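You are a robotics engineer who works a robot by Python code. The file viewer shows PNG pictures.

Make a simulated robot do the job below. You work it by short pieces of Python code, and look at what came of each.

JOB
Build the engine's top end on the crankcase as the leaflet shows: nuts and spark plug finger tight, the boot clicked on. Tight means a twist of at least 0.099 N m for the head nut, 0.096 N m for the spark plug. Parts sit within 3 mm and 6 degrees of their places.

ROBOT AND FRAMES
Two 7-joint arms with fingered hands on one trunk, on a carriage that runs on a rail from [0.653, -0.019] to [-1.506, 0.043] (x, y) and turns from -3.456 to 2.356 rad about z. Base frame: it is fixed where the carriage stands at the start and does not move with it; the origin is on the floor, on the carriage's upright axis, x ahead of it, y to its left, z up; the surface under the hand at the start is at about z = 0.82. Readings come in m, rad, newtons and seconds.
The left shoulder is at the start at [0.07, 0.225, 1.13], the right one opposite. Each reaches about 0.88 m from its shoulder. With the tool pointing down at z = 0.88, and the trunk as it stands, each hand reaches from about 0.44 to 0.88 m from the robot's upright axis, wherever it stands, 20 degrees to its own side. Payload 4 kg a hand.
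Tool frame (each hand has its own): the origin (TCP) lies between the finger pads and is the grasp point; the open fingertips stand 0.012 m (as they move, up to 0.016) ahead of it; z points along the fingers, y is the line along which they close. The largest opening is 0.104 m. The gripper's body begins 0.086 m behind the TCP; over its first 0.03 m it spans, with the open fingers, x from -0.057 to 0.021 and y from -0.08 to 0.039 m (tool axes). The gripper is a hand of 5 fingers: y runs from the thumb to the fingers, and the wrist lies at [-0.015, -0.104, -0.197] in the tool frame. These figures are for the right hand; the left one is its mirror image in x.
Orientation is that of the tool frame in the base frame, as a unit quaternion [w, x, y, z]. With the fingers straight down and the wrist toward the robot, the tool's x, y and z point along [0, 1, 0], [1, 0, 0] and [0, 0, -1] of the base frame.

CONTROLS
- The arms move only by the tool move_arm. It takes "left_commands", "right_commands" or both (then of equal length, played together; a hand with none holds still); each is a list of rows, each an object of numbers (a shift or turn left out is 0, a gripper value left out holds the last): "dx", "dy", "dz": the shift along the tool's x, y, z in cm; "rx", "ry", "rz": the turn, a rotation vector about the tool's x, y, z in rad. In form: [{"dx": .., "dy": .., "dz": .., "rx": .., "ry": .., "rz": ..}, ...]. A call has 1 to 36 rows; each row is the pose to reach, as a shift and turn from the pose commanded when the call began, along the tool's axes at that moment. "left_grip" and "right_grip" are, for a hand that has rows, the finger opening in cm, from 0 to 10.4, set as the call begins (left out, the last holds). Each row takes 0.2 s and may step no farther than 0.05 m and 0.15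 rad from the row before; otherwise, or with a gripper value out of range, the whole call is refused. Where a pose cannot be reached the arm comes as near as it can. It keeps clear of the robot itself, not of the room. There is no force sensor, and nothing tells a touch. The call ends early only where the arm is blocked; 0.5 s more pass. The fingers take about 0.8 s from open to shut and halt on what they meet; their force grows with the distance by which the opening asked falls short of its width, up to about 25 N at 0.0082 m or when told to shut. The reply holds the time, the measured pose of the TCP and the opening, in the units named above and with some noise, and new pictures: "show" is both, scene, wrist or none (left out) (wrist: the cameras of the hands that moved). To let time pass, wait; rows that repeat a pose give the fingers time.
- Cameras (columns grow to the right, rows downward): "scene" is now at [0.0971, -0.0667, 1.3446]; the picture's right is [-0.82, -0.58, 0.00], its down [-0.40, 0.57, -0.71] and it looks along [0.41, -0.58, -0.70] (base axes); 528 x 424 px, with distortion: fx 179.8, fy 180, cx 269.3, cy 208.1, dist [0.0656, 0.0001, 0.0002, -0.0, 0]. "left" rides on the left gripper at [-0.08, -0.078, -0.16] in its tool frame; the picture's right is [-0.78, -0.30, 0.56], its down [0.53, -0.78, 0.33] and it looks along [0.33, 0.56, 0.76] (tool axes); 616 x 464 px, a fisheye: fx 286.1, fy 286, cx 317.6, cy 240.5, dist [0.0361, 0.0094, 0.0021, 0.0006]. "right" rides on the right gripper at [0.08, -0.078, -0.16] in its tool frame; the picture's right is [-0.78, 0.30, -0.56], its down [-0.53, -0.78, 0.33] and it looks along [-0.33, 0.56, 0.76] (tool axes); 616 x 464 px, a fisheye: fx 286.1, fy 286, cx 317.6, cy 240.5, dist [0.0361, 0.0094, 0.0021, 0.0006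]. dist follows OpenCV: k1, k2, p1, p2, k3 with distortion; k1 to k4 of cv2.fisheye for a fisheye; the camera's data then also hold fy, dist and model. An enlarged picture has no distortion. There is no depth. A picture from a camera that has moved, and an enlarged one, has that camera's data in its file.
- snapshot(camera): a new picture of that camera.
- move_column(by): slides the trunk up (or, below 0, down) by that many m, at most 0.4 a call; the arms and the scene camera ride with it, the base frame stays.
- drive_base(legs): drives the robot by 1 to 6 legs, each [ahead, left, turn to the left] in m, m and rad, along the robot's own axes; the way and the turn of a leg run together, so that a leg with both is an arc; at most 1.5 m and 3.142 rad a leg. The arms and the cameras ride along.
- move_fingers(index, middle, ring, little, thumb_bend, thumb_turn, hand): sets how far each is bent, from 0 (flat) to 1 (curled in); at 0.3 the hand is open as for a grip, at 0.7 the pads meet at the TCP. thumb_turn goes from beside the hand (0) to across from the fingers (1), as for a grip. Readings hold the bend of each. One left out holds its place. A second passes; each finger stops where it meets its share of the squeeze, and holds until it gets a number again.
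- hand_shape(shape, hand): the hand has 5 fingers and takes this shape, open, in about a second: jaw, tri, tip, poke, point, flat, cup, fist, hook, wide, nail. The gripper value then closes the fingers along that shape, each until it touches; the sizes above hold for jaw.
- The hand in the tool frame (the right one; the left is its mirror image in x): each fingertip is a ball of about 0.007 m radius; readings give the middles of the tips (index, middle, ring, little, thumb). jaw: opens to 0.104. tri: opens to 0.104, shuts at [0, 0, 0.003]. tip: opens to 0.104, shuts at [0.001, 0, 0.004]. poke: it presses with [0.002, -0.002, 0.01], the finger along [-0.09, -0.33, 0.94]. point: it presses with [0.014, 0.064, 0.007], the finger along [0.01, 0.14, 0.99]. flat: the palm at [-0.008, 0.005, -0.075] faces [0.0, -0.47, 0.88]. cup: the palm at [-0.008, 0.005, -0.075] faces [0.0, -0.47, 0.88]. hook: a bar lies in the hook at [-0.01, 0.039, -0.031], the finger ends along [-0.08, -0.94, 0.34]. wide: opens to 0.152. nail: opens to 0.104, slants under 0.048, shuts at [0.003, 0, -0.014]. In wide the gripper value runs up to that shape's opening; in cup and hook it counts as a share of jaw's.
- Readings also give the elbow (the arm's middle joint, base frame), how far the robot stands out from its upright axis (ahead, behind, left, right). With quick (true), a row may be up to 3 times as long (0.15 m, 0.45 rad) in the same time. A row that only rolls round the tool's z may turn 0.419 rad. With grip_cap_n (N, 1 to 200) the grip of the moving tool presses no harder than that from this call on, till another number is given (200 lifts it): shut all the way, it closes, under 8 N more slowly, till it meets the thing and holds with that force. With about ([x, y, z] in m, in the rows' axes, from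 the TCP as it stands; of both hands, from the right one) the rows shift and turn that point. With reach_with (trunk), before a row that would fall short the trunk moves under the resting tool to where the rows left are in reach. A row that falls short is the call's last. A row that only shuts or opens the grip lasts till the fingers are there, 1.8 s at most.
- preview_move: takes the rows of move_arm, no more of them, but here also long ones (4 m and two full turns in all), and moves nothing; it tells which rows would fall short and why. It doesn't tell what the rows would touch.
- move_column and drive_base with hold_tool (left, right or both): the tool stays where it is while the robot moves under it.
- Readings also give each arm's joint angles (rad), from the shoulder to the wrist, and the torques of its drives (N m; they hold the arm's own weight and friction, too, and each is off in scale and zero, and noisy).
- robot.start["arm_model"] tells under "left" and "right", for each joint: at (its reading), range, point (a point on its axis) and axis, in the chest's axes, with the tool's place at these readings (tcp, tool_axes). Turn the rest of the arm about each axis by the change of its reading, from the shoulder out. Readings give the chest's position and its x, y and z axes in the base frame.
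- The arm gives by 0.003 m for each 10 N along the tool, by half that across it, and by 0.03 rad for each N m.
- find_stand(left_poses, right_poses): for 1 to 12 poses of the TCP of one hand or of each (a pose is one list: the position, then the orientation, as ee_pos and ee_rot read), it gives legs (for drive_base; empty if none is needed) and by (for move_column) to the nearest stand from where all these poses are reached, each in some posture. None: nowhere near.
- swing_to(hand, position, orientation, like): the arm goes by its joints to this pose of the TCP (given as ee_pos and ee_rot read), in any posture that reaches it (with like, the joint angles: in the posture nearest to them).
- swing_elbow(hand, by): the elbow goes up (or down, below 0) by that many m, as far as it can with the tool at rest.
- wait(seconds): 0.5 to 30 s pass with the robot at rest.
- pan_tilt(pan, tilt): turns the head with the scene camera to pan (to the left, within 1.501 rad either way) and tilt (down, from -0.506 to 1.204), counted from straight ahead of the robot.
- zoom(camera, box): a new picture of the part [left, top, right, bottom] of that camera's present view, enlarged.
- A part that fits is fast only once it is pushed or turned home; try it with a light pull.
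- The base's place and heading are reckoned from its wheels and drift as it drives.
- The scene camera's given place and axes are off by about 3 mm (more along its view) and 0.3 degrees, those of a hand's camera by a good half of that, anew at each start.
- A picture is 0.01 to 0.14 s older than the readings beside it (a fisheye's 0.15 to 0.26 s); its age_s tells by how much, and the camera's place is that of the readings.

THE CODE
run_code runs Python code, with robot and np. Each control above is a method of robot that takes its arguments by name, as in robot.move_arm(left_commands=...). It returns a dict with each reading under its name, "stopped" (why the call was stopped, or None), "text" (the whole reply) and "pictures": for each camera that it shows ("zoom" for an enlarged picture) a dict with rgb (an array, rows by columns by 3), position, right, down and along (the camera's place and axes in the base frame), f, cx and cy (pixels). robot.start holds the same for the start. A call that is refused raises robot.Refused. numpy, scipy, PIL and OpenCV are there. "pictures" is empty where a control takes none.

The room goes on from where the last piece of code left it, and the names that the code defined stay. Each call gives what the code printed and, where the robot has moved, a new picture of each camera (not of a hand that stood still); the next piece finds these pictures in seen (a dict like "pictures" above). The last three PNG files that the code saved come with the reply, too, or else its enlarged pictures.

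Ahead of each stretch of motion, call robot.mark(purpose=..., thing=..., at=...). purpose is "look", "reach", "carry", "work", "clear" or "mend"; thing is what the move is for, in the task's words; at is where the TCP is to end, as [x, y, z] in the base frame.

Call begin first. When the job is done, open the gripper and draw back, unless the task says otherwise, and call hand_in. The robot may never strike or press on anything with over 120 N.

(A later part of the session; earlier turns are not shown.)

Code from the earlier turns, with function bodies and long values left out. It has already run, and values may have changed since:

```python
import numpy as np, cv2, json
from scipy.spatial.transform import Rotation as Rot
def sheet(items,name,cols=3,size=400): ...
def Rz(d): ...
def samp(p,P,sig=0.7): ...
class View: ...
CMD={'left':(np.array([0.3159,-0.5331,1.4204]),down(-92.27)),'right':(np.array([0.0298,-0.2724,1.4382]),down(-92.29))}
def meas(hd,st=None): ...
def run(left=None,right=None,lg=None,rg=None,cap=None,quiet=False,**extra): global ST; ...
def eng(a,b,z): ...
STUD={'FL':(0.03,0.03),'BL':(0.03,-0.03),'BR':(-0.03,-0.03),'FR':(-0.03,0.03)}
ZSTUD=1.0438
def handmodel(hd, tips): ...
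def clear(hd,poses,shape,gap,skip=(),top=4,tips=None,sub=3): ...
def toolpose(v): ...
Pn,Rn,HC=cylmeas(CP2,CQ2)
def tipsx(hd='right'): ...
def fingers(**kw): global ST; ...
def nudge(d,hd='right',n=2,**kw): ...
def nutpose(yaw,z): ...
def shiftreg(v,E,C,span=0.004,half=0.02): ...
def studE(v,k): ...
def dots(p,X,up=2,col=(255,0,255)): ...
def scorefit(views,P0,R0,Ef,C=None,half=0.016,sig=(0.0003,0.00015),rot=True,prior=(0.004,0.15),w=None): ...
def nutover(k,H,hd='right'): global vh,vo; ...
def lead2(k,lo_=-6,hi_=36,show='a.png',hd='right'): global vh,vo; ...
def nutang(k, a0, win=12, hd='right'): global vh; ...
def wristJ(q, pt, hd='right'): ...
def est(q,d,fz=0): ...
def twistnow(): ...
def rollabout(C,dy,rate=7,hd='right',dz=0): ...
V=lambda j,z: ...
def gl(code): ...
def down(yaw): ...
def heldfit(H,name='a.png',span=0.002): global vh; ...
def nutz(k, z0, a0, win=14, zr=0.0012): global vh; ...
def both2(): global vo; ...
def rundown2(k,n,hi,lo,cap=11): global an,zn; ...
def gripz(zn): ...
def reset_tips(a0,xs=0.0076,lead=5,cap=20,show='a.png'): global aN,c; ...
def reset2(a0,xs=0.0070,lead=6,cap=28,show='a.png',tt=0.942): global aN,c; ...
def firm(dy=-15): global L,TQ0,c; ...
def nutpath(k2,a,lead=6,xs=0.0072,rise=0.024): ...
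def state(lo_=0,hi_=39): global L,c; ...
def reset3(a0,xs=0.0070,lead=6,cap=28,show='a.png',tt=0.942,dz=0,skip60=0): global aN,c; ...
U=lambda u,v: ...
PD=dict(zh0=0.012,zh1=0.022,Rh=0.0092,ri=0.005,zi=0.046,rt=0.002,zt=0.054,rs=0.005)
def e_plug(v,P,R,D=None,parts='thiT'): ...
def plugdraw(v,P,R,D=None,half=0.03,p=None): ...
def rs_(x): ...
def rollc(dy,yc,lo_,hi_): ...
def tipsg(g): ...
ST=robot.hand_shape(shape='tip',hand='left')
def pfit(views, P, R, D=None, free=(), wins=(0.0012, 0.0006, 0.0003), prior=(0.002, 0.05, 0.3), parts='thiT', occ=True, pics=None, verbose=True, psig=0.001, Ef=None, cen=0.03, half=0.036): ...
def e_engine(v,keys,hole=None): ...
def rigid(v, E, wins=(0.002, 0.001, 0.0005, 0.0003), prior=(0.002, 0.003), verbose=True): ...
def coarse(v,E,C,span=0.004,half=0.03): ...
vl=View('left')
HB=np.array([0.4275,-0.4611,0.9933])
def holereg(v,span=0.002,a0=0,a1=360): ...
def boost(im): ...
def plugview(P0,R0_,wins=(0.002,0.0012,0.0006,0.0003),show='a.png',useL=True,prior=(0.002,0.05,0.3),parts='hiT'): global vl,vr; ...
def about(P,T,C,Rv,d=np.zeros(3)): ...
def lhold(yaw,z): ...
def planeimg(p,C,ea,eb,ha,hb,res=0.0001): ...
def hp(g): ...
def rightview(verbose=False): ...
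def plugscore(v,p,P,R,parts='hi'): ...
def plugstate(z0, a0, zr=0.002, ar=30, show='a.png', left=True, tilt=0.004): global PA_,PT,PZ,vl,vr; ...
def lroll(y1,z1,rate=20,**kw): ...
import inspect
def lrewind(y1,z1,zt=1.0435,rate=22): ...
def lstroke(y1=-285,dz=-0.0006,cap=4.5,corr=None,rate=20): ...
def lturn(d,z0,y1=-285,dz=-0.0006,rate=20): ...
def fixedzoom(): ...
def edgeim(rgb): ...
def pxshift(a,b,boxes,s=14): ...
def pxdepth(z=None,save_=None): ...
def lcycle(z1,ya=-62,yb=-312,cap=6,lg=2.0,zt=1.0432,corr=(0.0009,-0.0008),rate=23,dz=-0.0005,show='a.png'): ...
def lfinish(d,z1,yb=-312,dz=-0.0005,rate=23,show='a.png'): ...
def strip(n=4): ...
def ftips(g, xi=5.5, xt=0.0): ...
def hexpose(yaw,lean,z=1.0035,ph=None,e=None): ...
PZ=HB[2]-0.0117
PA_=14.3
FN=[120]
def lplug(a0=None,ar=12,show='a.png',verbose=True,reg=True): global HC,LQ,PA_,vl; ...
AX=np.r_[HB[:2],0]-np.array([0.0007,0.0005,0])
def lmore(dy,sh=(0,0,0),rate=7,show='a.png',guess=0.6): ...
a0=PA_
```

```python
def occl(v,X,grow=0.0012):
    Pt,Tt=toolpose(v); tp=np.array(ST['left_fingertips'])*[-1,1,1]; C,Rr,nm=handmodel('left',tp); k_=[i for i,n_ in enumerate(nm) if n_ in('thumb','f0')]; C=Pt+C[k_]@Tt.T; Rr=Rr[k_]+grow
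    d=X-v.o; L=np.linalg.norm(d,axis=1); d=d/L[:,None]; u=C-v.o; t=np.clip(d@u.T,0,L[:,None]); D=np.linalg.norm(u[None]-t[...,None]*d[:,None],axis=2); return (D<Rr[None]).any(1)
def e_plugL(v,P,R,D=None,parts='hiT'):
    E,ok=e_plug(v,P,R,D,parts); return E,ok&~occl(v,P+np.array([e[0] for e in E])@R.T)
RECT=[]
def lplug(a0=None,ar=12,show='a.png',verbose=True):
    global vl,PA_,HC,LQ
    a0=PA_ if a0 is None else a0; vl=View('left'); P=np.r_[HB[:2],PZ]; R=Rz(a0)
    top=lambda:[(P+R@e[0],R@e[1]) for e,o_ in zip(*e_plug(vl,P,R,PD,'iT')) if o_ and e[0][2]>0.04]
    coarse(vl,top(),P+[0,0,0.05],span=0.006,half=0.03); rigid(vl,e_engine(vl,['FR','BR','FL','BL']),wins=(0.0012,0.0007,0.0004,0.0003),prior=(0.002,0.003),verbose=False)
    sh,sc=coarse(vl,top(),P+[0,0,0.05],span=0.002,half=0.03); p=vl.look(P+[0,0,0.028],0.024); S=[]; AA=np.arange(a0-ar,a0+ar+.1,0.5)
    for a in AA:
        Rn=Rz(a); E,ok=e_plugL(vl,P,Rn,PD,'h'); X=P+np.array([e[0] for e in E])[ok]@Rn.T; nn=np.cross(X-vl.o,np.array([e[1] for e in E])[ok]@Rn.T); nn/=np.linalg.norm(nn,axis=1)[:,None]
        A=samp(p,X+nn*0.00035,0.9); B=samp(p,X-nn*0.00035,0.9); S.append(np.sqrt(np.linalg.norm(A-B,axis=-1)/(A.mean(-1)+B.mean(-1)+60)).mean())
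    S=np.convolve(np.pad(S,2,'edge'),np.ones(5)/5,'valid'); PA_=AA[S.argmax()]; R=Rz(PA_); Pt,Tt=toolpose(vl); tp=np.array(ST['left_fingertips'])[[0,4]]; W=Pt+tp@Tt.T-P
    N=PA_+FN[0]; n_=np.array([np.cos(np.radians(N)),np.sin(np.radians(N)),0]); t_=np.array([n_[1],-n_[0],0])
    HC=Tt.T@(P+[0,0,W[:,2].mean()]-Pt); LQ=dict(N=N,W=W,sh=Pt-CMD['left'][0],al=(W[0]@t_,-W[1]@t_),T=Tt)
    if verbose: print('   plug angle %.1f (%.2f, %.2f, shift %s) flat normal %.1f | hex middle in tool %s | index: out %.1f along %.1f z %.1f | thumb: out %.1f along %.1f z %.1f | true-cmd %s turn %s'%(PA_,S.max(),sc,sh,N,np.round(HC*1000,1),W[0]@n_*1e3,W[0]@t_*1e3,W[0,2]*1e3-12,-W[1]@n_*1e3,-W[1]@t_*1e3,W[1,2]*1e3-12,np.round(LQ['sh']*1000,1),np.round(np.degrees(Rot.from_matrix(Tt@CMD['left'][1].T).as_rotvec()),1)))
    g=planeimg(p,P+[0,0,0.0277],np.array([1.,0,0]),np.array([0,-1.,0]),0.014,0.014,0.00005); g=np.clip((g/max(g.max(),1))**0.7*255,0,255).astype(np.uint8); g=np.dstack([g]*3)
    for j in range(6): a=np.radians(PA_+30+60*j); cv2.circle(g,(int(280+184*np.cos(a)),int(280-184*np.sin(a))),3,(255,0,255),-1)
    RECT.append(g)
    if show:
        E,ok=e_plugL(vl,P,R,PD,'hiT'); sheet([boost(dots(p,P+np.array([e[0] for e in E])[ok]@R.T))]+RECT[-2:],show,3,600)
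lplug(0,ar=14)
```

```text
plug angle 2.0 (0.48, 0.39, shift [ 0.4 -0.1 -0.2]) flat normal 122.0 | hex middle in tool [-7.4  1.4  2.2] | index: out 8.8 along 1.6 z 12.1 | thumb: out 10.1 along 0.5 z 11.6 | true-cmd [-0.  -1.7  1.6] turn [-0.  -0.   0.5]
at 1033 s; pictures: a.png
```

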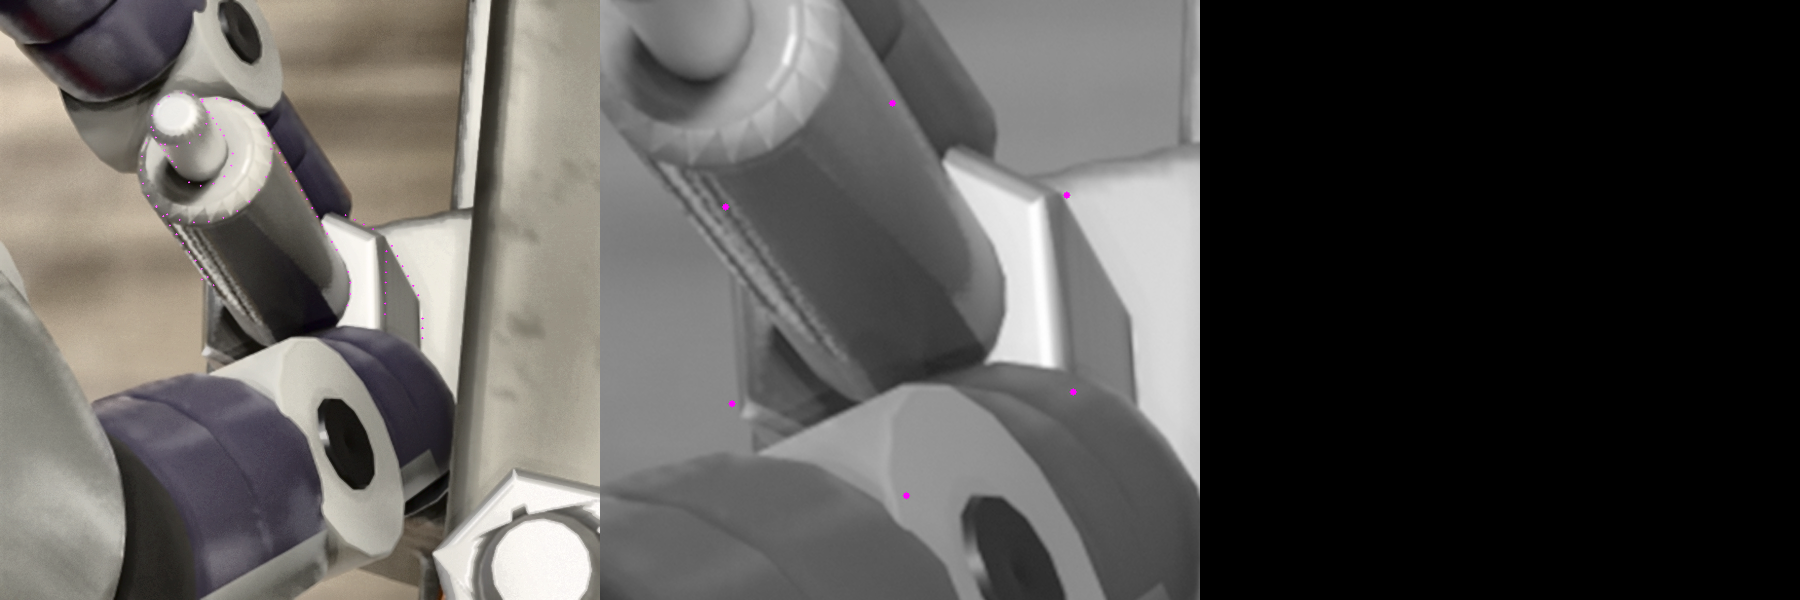

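```python
def hexang(v,p,P,a0,ar):
    AA=np.arange(a0-ar,a0+ar+.1,0.5); U_=np.linspace(-0.0036,0.0036,37); Wv=np.arange(0.0062,0.0092,0.00005); S=np.zeros(len(AA)); C=P+[0,0,0.0277]
    for i,a in enumerate(AA):
        num=den=0
        for j in range(6):
            n=np.array([np.cos(np.radians(a+60*j)),np.sin(np.radians(a+60*j)),0]); t=np.array([-n[1],n[0],0]); X=C+0.0077*n+U_[:,None]*t
            d=v.o-X; lam=(np.linspace(0.0005,0.028,30)[:,None]/d[:,2]); Y=X[None]+lam[...,None]*d[None]; vis=~(np.linalg.norm(Y[...,:2]-P[:2],axis=2)<0.0058).any(0)&~occl(v,X,0.0005)
            if vis.sum()<14: continue
            I=np.sqrt(samp(p,C+Wv[:,None,None]*n+U_[vis][None,:,None]*t,0.7).mean(-1)+5); G=np.diff(I,axis=0); num+=(G.mean(1)**2).sum()*vis.sum(); den+=(G**2).sum()
        S[i]=num/max(den,1e-9)
    return AA[S.argmax()],S.max()
def lplug(a0=None,ar=12,show='a.png',verbose=True):
    global vl,PA_,HC,LQ
    a0=PA_ if a0 is None else a0; vl=View('left'); P=np.r_[HB[:2],PZ]; R=Rz(a0)
    top=lambda:[(P+R@e[0],R@e[1]) for e,o_ in zip(*e_plug(vl,P,R,PD,'iT')) if o_ and e[0][2]>0.04]
    coarse(vl,top(),P+[0,0,0.05],span=0.006,half=0.03); rigid(vl,e_engine(vl,['FR','BR','FL','BL']),wins=(0.0012,0.0007,0.0004,0.0003),prior=(0.002,0.003),verbose=False)
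    sh,sc=coarse(vl,top(),P+[0,0,0.05],span=0.002,half=0.03); p=vl.look(P+[0,0,0.028],0.024)
    PA_,q=hexang(vl,p,P,a0,ar); R=Rz(PA_); Pt,Tt=toolpose(vl); tp=np.array(ST['left_fingertips'])[[0,4]]; W=Pt+tp@Tt.T-P
    N=PA_+FN[0]; n_=np.array([np.cos(np.radians(N)),np.sin(np.radians(N)),0]); t_=np.array([n_[1],-n_[0],0])
    HC=Tt.T@(P+[0,0,W[:,2].mean()]-Pt); LQ=dict(N=N,W=W,sh=Pt-CMD['left'][0],al=(W[0]@t_,-W[1]@t_),T=Tt)
    if verbose: print('   plug angle %.1f (%.2f, %.2f, shift %s) flat normal %.1f | hex middle in tool %s | index: out %.1f along %.1f z %.1f | thumb: out %.1f along %.1f z %.1f | true-cmd %s turn %s'%(PA_,q,sc,sh,N,np.round(HC*1000,1),W[0]@n_*1e3,W[0]@t_*1e3,W[0,2]*1e3-12,-W[1]@n_*1e3,-W[1]@t_*1e3,W[1,2]*1e3-12,np.round(LQ['sh']*1000,1),np.round(np.degrees(Rot.from_matrix(Tt@CMD['left'][1].T).as_rotvec()),1)))
    g=planeimg(p,P+[0,0,0.0277],np.array([1.,0,0]),np.array([0,-1.,0]),0.014,0.014,0.00005); g=np.clip((g/max(g.max(),1))**0.7*255,0,255).astype(np.uint8); g=np.dstack([g]*3)
    for j in range(6): a=np.radians(PA_+30+60*j); cv2.circle(g,(int(280+184*np.cos(a)),int(280-184*np.sin(a))),3,(255,0,255),-1)
    RECT.append(g)
    if show:
        E,ok=e_plugL(vl,P,R,PD,'hiT'); sheet([boost(dots(p,P+np.array([e[0] for e in E])[ok]@R.T))]+RECT[-2:],show,3,600)
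lplug(4,ar=10,show=None)
lmore(-14)
```

```text
plug angle 4.5 (0.81, 0.39, shift [ 0.3 -0.1 -0.1]) flat normal 124.5 | hex middle in tool [-7.4  1.5  2.2] | index: out 8.6 along 2.0 z 12.0 | thumb: out 10.2 along 0.9 z 11.5 | true-cmd [ 0.1 -1.8  1.5] turn [-0.  -0.1  0.5]
yaw 100.0 t 1033.8 tips [[-7.9, 10.3, 2.1], [-8.1, -8.7, 2.7]] tq [0.83, -1.52, -0.19] bend [0.7, 0.93, 0.95, 0.96, 0.69, 0.98]
   plug angle -7.0 (0.68, 0.38, shift [-0.9  0.8  0.6]) flat normal 113.0 | hex middle in tool [-7.3  3.9  2.2] | index: out 6.2 along 1.9 z 15.9 | thumb: out 12.5 along 1.7 z 15.3 | true-cmd [ 0.1 -4.   5.6] turn [-0.1  1.5  1. ]
   followed 11.5 of 14.0
at 1034 s; pictures: scene, left, a.png
```

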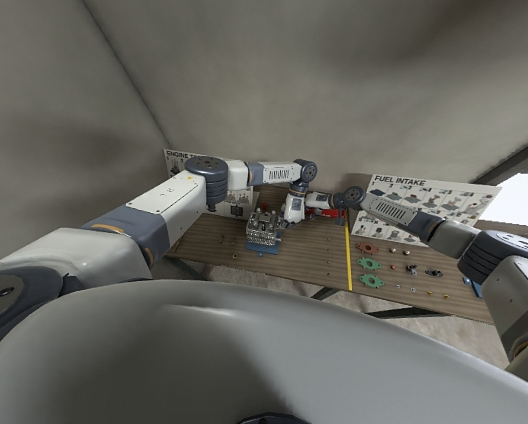

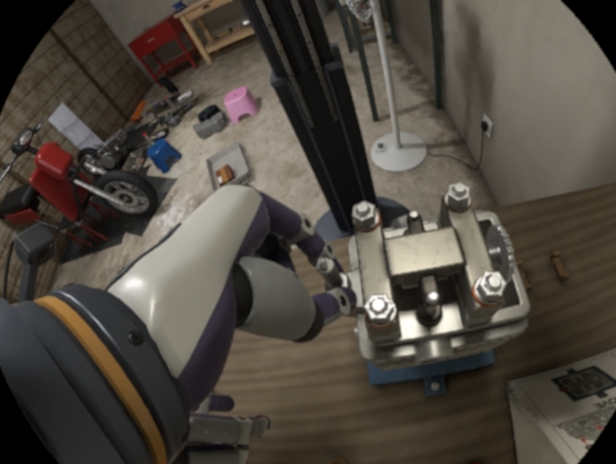

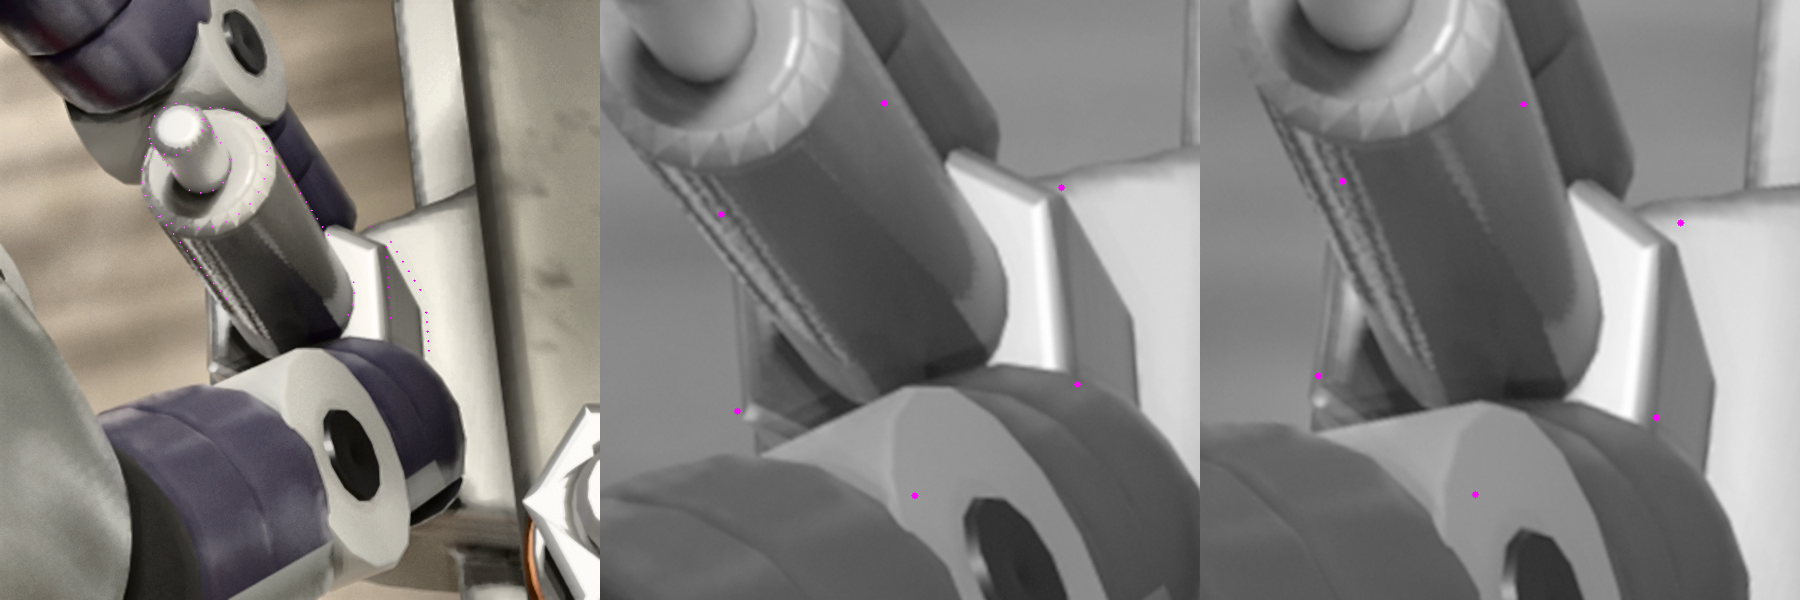

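```python
src=inspect.getsource(lplug).replace("prior=(0.002,0.003)","prior=(0.0008,0.0012)").replace("wins=(0.0012,0.0007,0.0004,0.0003)","wins=(0.002,0.0012,0.0007,0.0004,0.0003)").replace("['FR','BR','FL','BL']","['FR','BR','FL']"); LPSRC=src; exec(src)
lplug(PA_,ar=5,show=None)
lmore(-16,rate=8)
```

```text
plug angle -6.0 (0.75, 0.37, shift [-0.9  0.2  0.3]) flat normal 114.0 | hex middle in tool [-6.9  3.4  2. ] | index: out 6.6 along 2.4 z 14.6 | thumb: out 12.1 along 1.1 z 14.1 | true-cmd [ 0.5 -3.5  4.1] turn [-0.1 -0.1  2.1]
yaw 84.0 t 1034.6 tips [[-7.5, 9.8, 2.5], [-11.3, -10.4, 3.0]] tq [0.47, -2.03, -0.13] bend [0.7, 0.93, 0.95, 0.96, 0.69, 0.97]
   plug angle -3.0 (0.58, 0.36, shift [-0.6  0.2  0.1]) flat normal 117.0 | hex middle in tool [-7.5  2.   2.1] | index: out 6.6 along 4.1 z 13.2 | thumb: out 12.6 along 3.0 z 13.9 | true-cmd [-1.1 -1.9  3.1] turn [-0.  -0.5  2.1]
   followed -3.0 of 16.0
at 1035 s; pictures: scene, left, a.png
```

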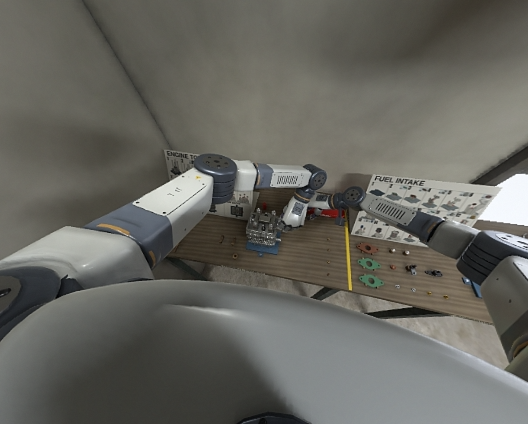

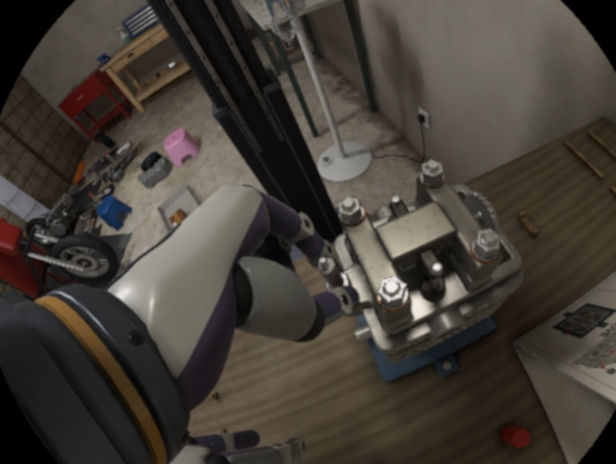

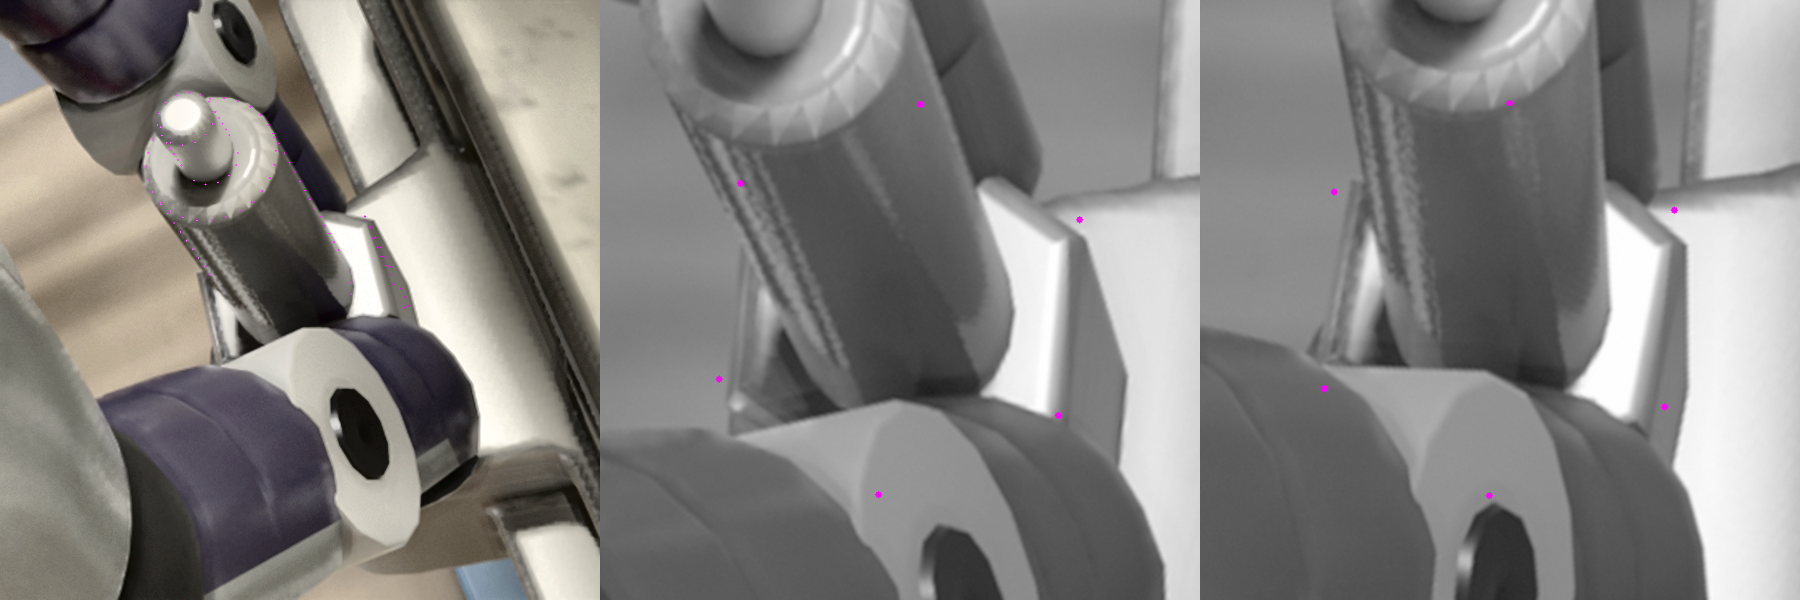

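```python
def hexang(v,p,P,lo_,hi_):
    AA=np.arange(lo_,hi_+.1,0.5); U_=np.linspace(-0.0034,0.0034,35); Wv=np.arange(0.0064,0.0082,0.00005); S=np.zeros(len(AA)); C=P+[0,0,0.028]
    for i,a in enumerate(AA):
        num=den=0
        for j in range(6):
            n=np.array([np.cos(np.radians(a+60*j)),np.sin(np.radians(a+60*j)),0]); t=np.array([-n[1],n[0],0]); X=C+0.0074*n+U_[:,None]*t
            d=v.o-X; lam=(np.linspace(0.0005,0.028,30)[:,None]/d[:,2]); Y=X[None]+lam[...,None]*d[None]; vis=~(np.linalg.norm(Y[...,:2]-P[:2],axis=2)<0.0060).any(0)&~occl(v,X,0.0005)
            if vis.sum()<14: continue
            I=np.sqrt(samp(p,C+Wv[:,None,None]*n+U_[vis][None,:,None]*t,0.7).mean(-1)+5); G=np.diff(I,axis=0); num+=(G.mean(1)**2).sum()*vis.sum(); den+=(G**2).sum()
        S[i]=num/max(den,1e-9)
    return AA[S.argmax()],S.max()
def lplug(a0=None,ar=12,show='a.png',verbose=True,ez=0.0016):
    global vl,PA_,HC,LQ
    a0=PA_ if a0 is None else a0; vl=View('left'); P=np.r_[HB[:2],PZ]; R=Rz(a0)
    top=lambda:[(P+R@e[0],R@e[1]) for e,o_ in zip(*e_plug(vl,P,R,PD,'iT')) if o_ and e[0][2]>0.03]
    coarse(vl,top(),P+[0,0,0.05],span=0.006,half=0.03); d=vl.o-(P+[0,0,0.055]); vl.o=vl.o+d/d[2]*(CMD['left'][0][2]+ez-toolpose(vl)[0][2])
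    sh,sc=coarse(vl,top(),P+[0,0,0.05],span=0.0015,half=0.03); p=vl.look(P+[0,0,0.028],0.024)
    PA_,q=hexang(vl,p,P,a0-ar,a0+ar); R=Rz(PA_); Pt,Tt=toolpose(vl); tp=np.array(ST['left_fingertips'])[[0,4]]; W=Pt+tp@Tt.T-P
    N=PA_+FN[0]; n_=np.array([np.cos(np.radians(N)),np.sin(np.radians(N)),0]); t_=np.array([n_[1],-n_[0],0])
    HC=Tt.T@(P+[0,0,W[:,2].mean()]-Pt); LQ=dict(N=N,W=W,sh=Pt-CMD['left'][0],al=(W[0]@t_,-W[1]@t_),T=Tt)
    if verbose: print('   plug angle %.1f (%.2f, %.2f) flat normal %.1f | hex middle in tool %s | index: out %.1f along %.1f z %.1f | thumb: out %.1f along %.1f z %.1f | true-cmd %s turn %s'%(PA_,q,sc,N,np.round(HC*1000,1),W[0]@n_*1e3,W[0]@t_*1e3,W[0,2]*1e3-12,-W[1]@n_*1e3,-W[1]@t_*1e3,W[1,2]*1e3-12,np.round(LQ['sh']*1000,1),np.round(np.degrees(Rot.from_matrix(Tt@CMD['left'][1].T).as_rotvec()),1)))
    g=planeimg(p,P+[0,0,0.028],np.array([1.,0,0]),np.array([0,-1.,0]),0.014,0.014,0.00005); g=np.clip((g/max(g.max(),1))**0.7*255,0,255).astype(np.uint8); g=np.dstack([g]*3)
    for j in range(6): a=np.radians(PA_+30+60*j); cv2.circle(g,(int(280+174*np.cos(a)),int(280-174*np.sin(a))),3,(255,0,255),-1)
    for w in W: cv2.circle(g,(int(280+w[0]/0.00005),int(280-w[1]/0.00005)),6,(0,255,0),2)
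    RECT.append(g)
    if show:
        E,ok=e_plugL(vl,P,R,PD,'hiT'); sheet([boost(dots(p,P+np.array([e[0] for e in E])[ok]@R.T))]+RECT[-2:],show,3,600)
lplug(-12,ar=9); print(ST['text'])
```

```text
plug angle -11.5 (0.90, 0.39) flat normal 108.5 | hex middle in tool [-7.6  1.2  2.2] | index: out 7.9 along 3.5 z 11.7 | thumb: out 12.1 along 1.3 z 12.4 | true-cmd [-1.2 -0.8  1.7] turn [-0.  -0.2  0.4]
t: 1034.6
left_ee_pos: [0.4207, -0.4625, 1.0055]
left_ee_rot: [0.158, 0.049, 0.986, -0.008]
left_finger_gap: 0.0057
left_shape: fingers
left_bend: [0.7, 0.93, 0.95, 0.96, 0.69, 0.97]
left_fingertips: [[-0.0075, 0.0098, 0.0025], [0.009, -0.0046, -0.0485], [0.0236, -0.0074, -0.0548], [0.0368, -0.0078, -0.062], [-0.0113, -0.0104, 0.003]]
left_joint angles: [1.185, -0.007, -1.765, 0.962, 1.731, -1.803, -2.073]
left_joint torques: [13.12, -2.97, 2.62, 1.65, 0.47, -2.03, -0.13]
left_elbow: [0.5861, -0.4063, 1.3075]
right_ee_pos: [0.326, -0.5507, 0.9643]
right_ee_rot: [0.071, 0.802, 0.585, 0.098]
right_finger_gap: 0.0279
right_shape: fingers
right_bend: [0.59, 0.93, 0.95, 0.96, 0.61, 0.96]
right_fingertips: [[0.0055, 0.0199, 0.0052], [-0.0074, -0.0031, -0.0478], [-0.0242, -0.0068, -0.0563], [-0.0359, -0.0088, -0.0623], [0.0085, -0.0219, 0.0038]]
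right_joint angles: [0.962, 0.576, -1.538, 1.279, 2.07, -0.56, -1.147]
right_joint torques: [18.4, 1.8, 4.71, 2.63, 0.41, 0.24, 0.13]
right_elbow: [-0.0057, -0.3129, 1.2714]
left joints allow a turn about the tool's z of: [1.047, -4.712]
trunk travel left (down, up): [-0.933, 0.007]
robot x, y, heading: [0.4042, -0.0133, -1.607]
stands out: [0.61, 0.228, 0.474, 2.128]
chest position: [0.3987, -0.0103, 1.4384]
chest axes: [[-0.0387, -0.9992, -0.0002], [0.9992, -0.0387, 0.0007], [-0.0007, -0.0001, 1.0]]
head pan, tilt: [0.201, 1.002]
at 1035 s; pictures: a.png
```

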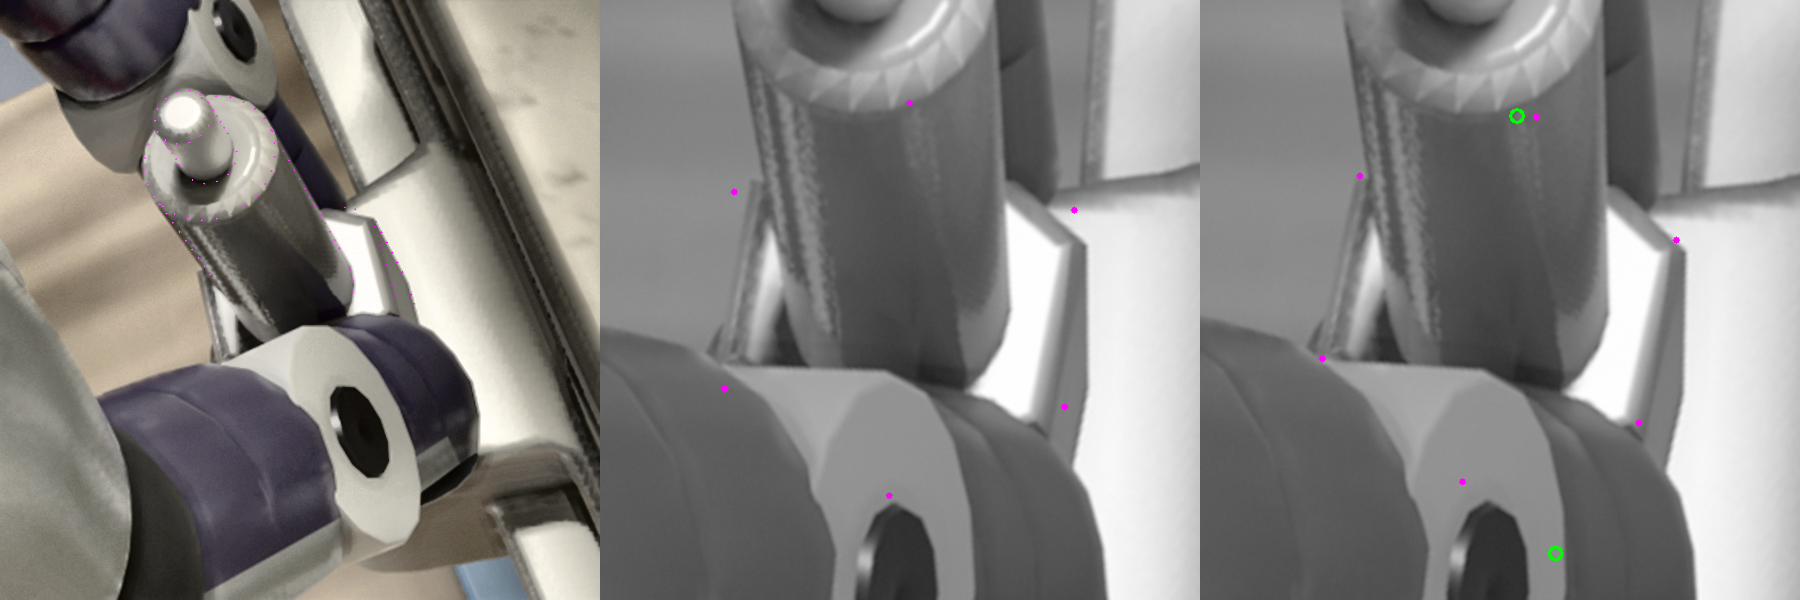

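```python
def lmore(dy,sh=(0,0,0),rate=7,show='a.png'):
    P,T=CMD['left']; n=max(1,int(np.ceil(abs(dy)/rate))); C=np.r_[AX[:2],P[2]]; D=T@np.array(sh)/1000; a0=PA_
    ok=run(left=[(C+Rz(dy*f)@(P+D*f-C),Rz(dy*f)@T) for f in (np.arange(n)+1)/n],quiet=True)
    y=CMD['left'][1][:,1]; print('yaw %.1f'%np.degrees(np.arctan2(y[1],y[0])),'t',ST['t'],'tips',tipsx('left'),'tq',ST['left_joint torques'][4:],'bend',ST['left_bend'])
    lplug(a0+dy*0.5,ar=abs(dy)*0.5+2,show=show); print('   followed %.1f of %.1f'%(a0-PA_,-dy)); return ok
lmore(-12,sh=(1.0,0,0),rate=6)
```

```text
yaw 72.0 t 1035.4 tips [[-6.5, 9.6, 1.8], [-12.9, -10.2, 3.4]] tq [0.12, -1.71, -0.17] bend [0.7, 0.93, 0.95, 0.96, 0.69, 0.95]
   plug angle -12.5 (0.99, 0.39) flat normal 107.5 | hex middle in tool [-8.3  0.3  2.1] | index: out 8.6 along 3.8 z 11.7 | thumb: out 11.4 along 2.0 z 12.1 | true-cmd [-0.9  0.2  1.7] turn [ 0.2 -0.2  1. ]
   followed 1.0 of 12.0
at 1035 s; pictures: scene, left, a.png
```

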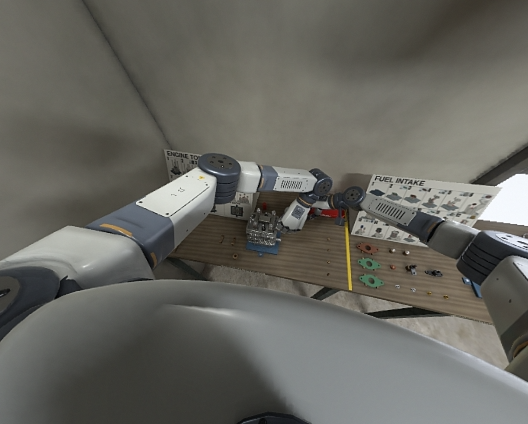

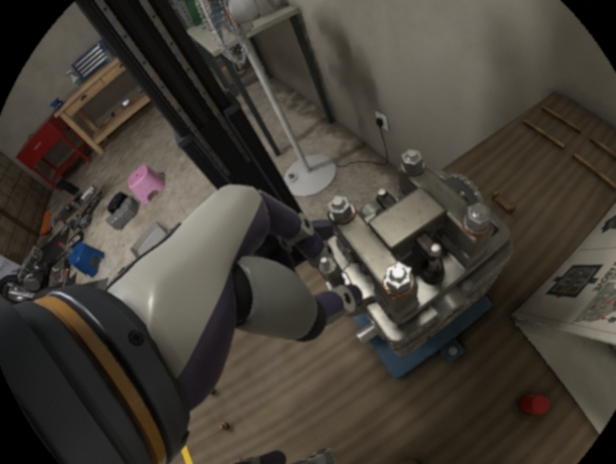

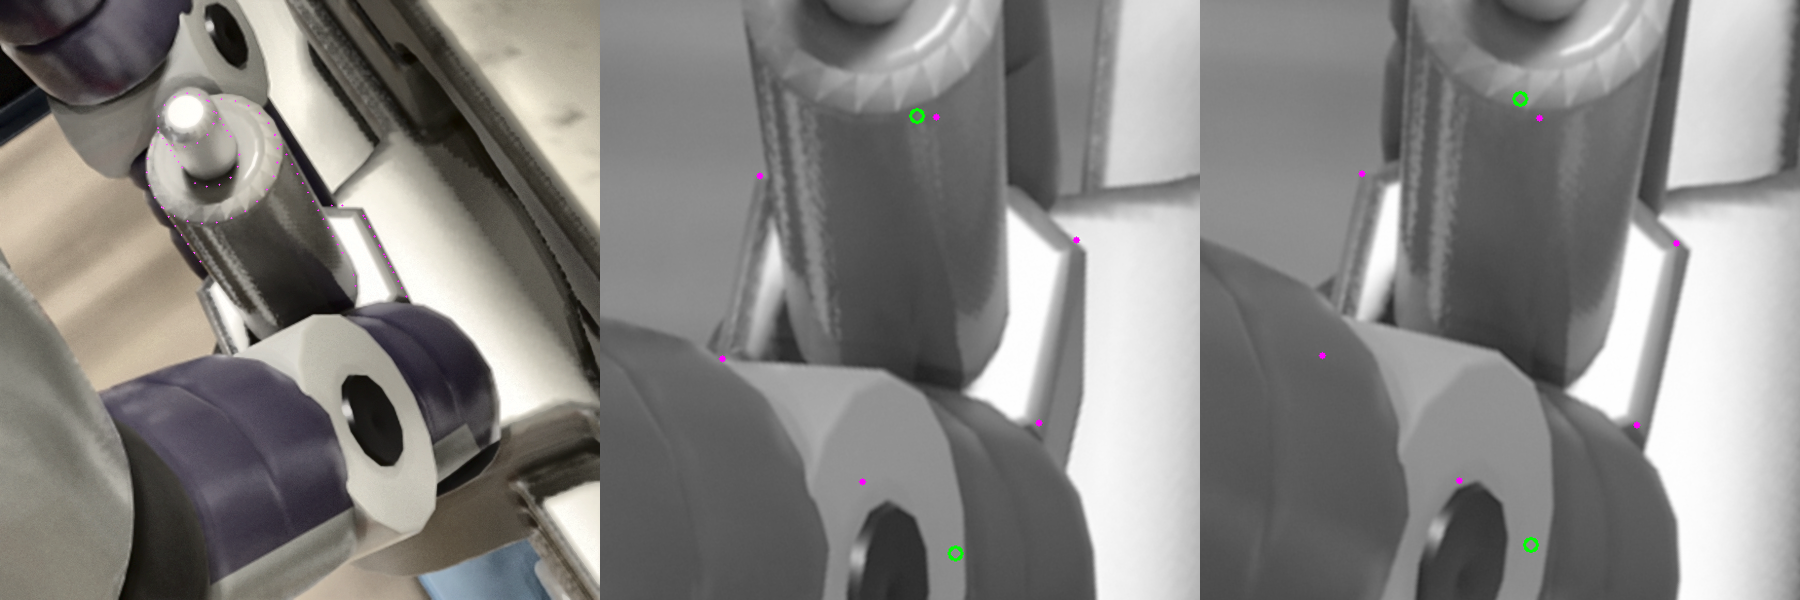

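```python
a0=PA_
fingers(hand='left',thumb_turn=1.0)
lplug(a0-5,ar=8); print('followed',round(a0-PA_,1))
```

```text
{'hand': 'left', 'thumb_turn': 1.0} t 1036.2 None gap 0.0058 shape fingers tips [[-6.5, 9.6, 1.8], [-12.9, -10.2, 3.4]] hand off (tool) [ 0.5 -0.2 -0.9] tq [0.25, -1.6, -0.21] bend [0.7, 0.93, 0.95, 0.96, 0.69, 0.95]
   plug angle -9.5 (0.99, 0.39) flat normal 110.5 | hex middle in tool [-8.7  0.4  2.3] | index: out 8.7 along 3.8 z 11.8 | thumb: out 11.0 along 3.0 z 12.1 | true-cmd [-1.3  0.3  1.6] turn [ 0.2 -0.3  0.9]
followed -3.0
at 1036 s; pictures: scene, a.png
```

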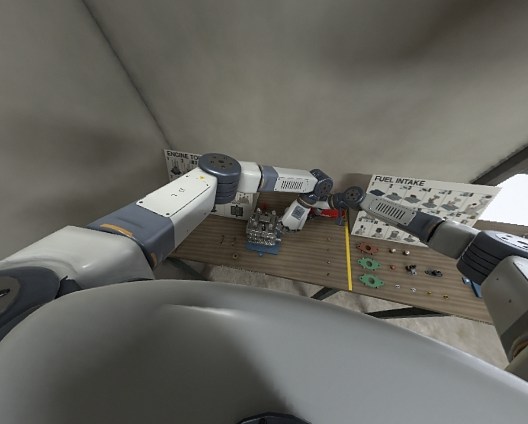

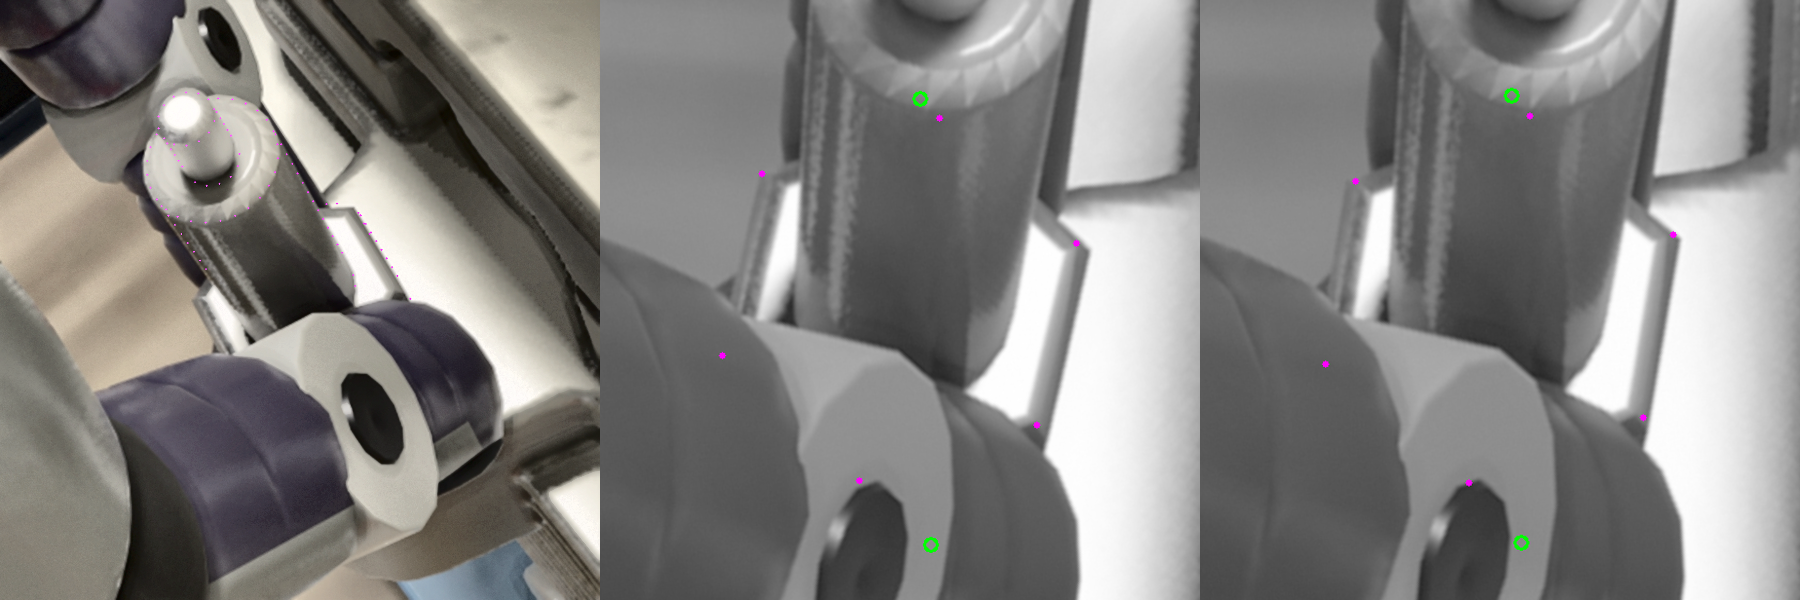

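```python
print(clear('left',[(CMD['left'][0]+LQ['sh'],CMD['left'][1])],'tip',0,tips=np.array(ST['left_fingertips'])*[-1,1,1],top=3,skip=('boss','hex','ins')))
P,T=CMD['left']; C=np.r_[AX[:2],P[2]]; print(clear('left',[(C+Rz(-12)@(P-C)+LQ['sh'],Rz(-12)@T)],'tip',0,tips=np.array(ST['left_fingertips'])*[-1,1,1],top=3,skip=('boss','hex','ins')))
lmore(-12,sh=(0.5,0,0),rate=6)
```

```text
[(7.7, 'term', 'thumb'), (10.9, 'railR', 'thumb'), (11.4, 'pedBR', 'thumb')]
[(7.9, 'term', 'thumb'), (8.3, 'railR', 'f0'), (8.5, 'nutFR', 'f0')]
yaw 60.0 t 1037.1 tips [[-7.0, 7.1, 1.2], [-9.0, -3.6, 1.1]] tq [3.63, 2.09, -1.61] bend [0.71, 0.93, 0.95, 0.96, 0.71, 0.98]
   plug angle -23.5 (0.00, 0.22) flat normal 96.5 | hex middle in tool [-3.2  1.5 -0.5] | index: out 2.1 along 6.6 z 11.8 | thumb: out 7.6 along -1.9 z 12.5 | true-cmd [ 3.9 -3.4  1. ] turn [-0.4 -1.1  0.7]
   followed 14.0 of 12.0
at 1039 s; pictures: scene, right, left, a.png
```

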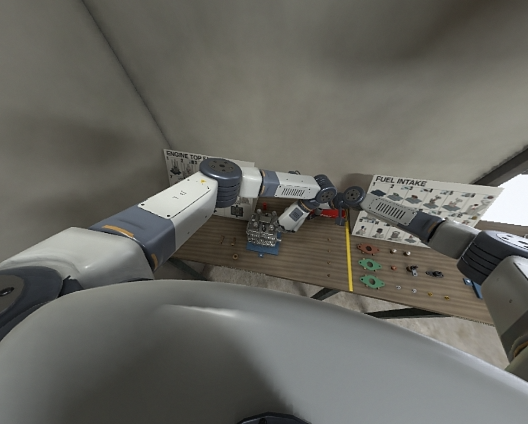

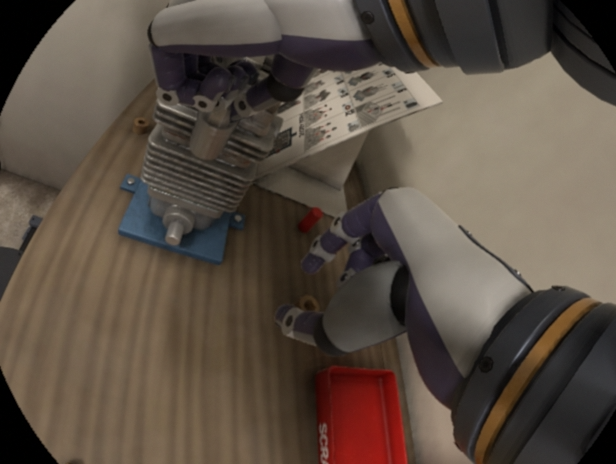

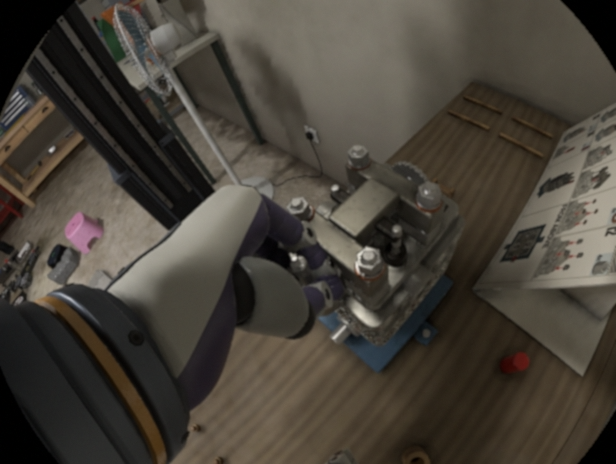

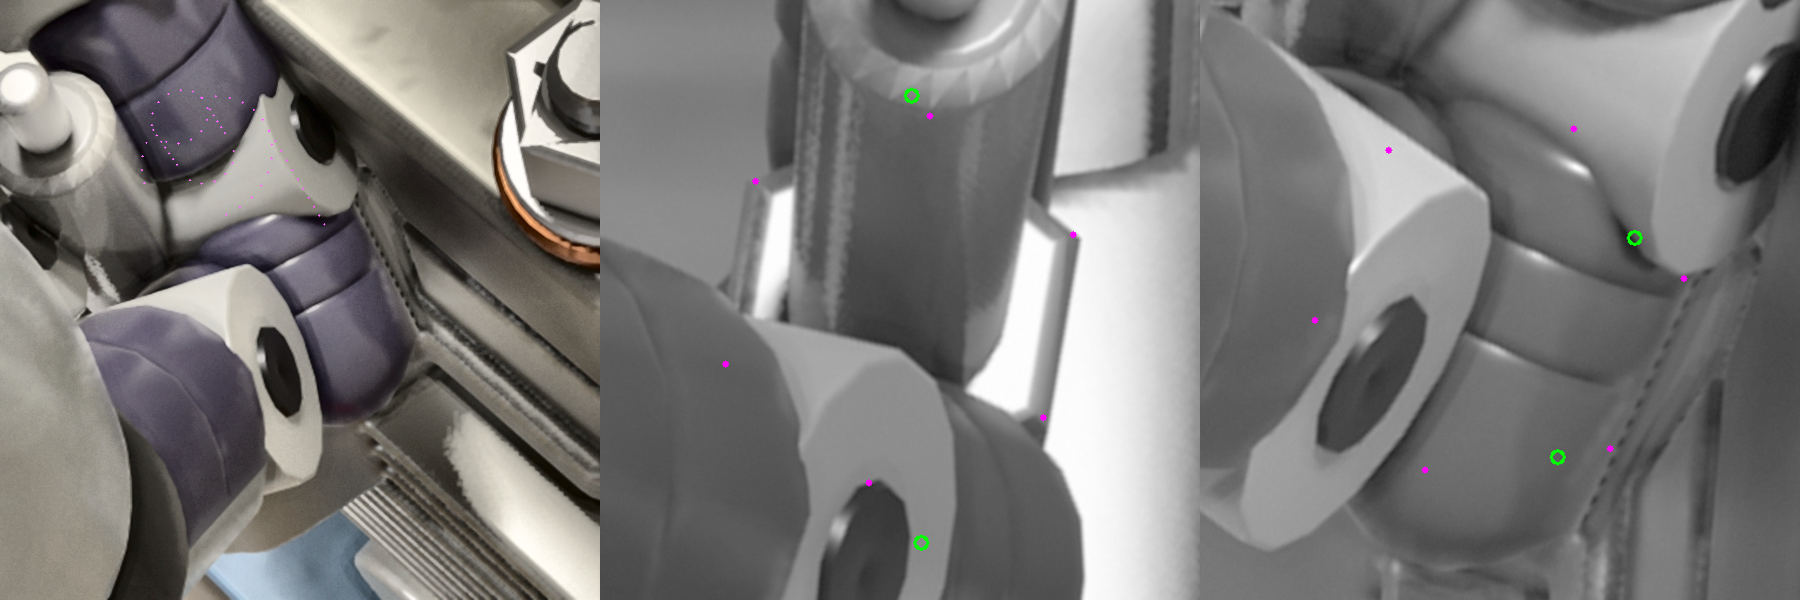

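```python
print(ST['text'])
Pm,Tm=meas('left'); print(np.round((Pm-CMD['left'][0])*1000,1),np.round(np.degrees(Rot.from_matrix(Tm@CMD['left'][1].T).as_rotvec()),1))
vl=View('left'); print(np.round((toolpose(vl)[0]-CMD['left'][0])*1000,1))
P=np.r_[HB[:2],PZ]; top=[(P+e[0],e[1]) for e,o_ in zip(*e_plug(vl,P,np.eye(3),PD,'iT')) if o_ and e[0][2]>0.045]
print(coarse(vl,e_engine(vl,['BR']),eng(*STUD['BR'],ZSTUD-0.006),span=0.014,half=0.03)); rigid(vl,e_engine(vl,['FR','BR','FL']),prior=(0.002,0.004))
Pt,Tt=toolpose(vl); print('true-cmd',np.round((Pt-CMD['left'][0])*1000,1),'plug in tool',np.round(Tt.T@(np.r_[HB[:2],1.005]-Pt)*1000,1)); print('tips - axis',np.round((Pt+np.array(ST['left_fingertips'])[[0,4]]@Tt.T-HB)*1000,1))
E=e_engine(vl,['FR','BR','FL'])+top
sheet([boost(dots(vl.look(HB+[0.012,0,0.03],0.05),np.array([e[0] for e in E]))),boost(fixedzoom()['rgb'])],'a.png',2,850)
```

```text
t: 1037.1
left_ee_pos: [0.4277, -0.4621, 1.0062]
left_ee_rot: [0.16, 0.25, 0.954, -0.04]
left_finger_gap: 0.0
left_shape: fingers
left_bend: [0.71, 0.93, 0.95, 0.96, 0.71, 0.98]
left_fingertips: [[-0.007, 0.0071, 0.0012], [0.009, -0.0046, -0.0485], [0.0236, -0.0074, -0.0548], [0.0368, -0.0078, -0.062], [-0.009, -0.0036, 0.0011]]
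left_joint angles: [1.159, -0.026, -1.759, 1.08, 1.492, -1.92, -2.304]
left_joint torques: [5.96, -14.48, 4.61, 6.5, 3.63, 2.09, -1.61]
left_elbow: [0.5822, -0.3951, 1.2993]
right_ee_pos: [0.327, -0.5524, 0.9637]
right_ee_rot: [0.068, 0.802, 0.585, 0.098]
right_finger_gap: 0.0279
right_shape: fingers
right_bend: [0.59, 0.93, 0.95, 0.96, 0.61, 0.96]
right_fingertips: [[0.0055, 0.0199, 0.0052], [-0.0074, -0.0031, -0.0478], [-0.0242, -0.0068, -0.0563], [-0.0359, -0.0088, -0.0623], [0.0085, -0.0219, 0.0038]]
right_joint angles: [0.963, 0.578, -1.538, 1.281, 2.068, -0.56, -1.143]
right_joint torques: [18.89, 2.08, 4.7, 2.72, 0.34, 0.23, 0.16]
right_elbow: [-0.0037, -0.3086, 1.2722]
left joints allow a turn about the tool's z of: [0.873, -4.538]
trunk travel left (down, up): [-0.933, 0.007]
robot x, y, heading: [0.4044, -0.0134, -1.607]
stands out: [0.61, 0.228, 0.474, 2.128]
chest position: [0.4032, -0.0133, 1.4382]
chest axes: [[-0.0383, -0.9993, -0.0013], [0.9993, -0.0383, -0.002], [0.002, -0.0013, 1.0]]
head pan, tilt: [0.201, 1.002]
[ 7.3 -4.5  3. ] [-0.3 -1.   0.7]
[ 10.6 -14.2  -0.5]
(array([-0.9,  0.9,  0. ]), 0.488)
  left rigid 413 [-0.09  0.03 -1.4   1.84 -3.8   1.65] med 0.085
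true-cmd [ 12.  -14.8  -1.7] plug in tool [ 7.4  7.6 -7. ]
tips - axis [[ 14.3  -8.2   9.7]
 [ 10.9 -18.4  10.7]]
at 1049 s; pictures: a.png
```

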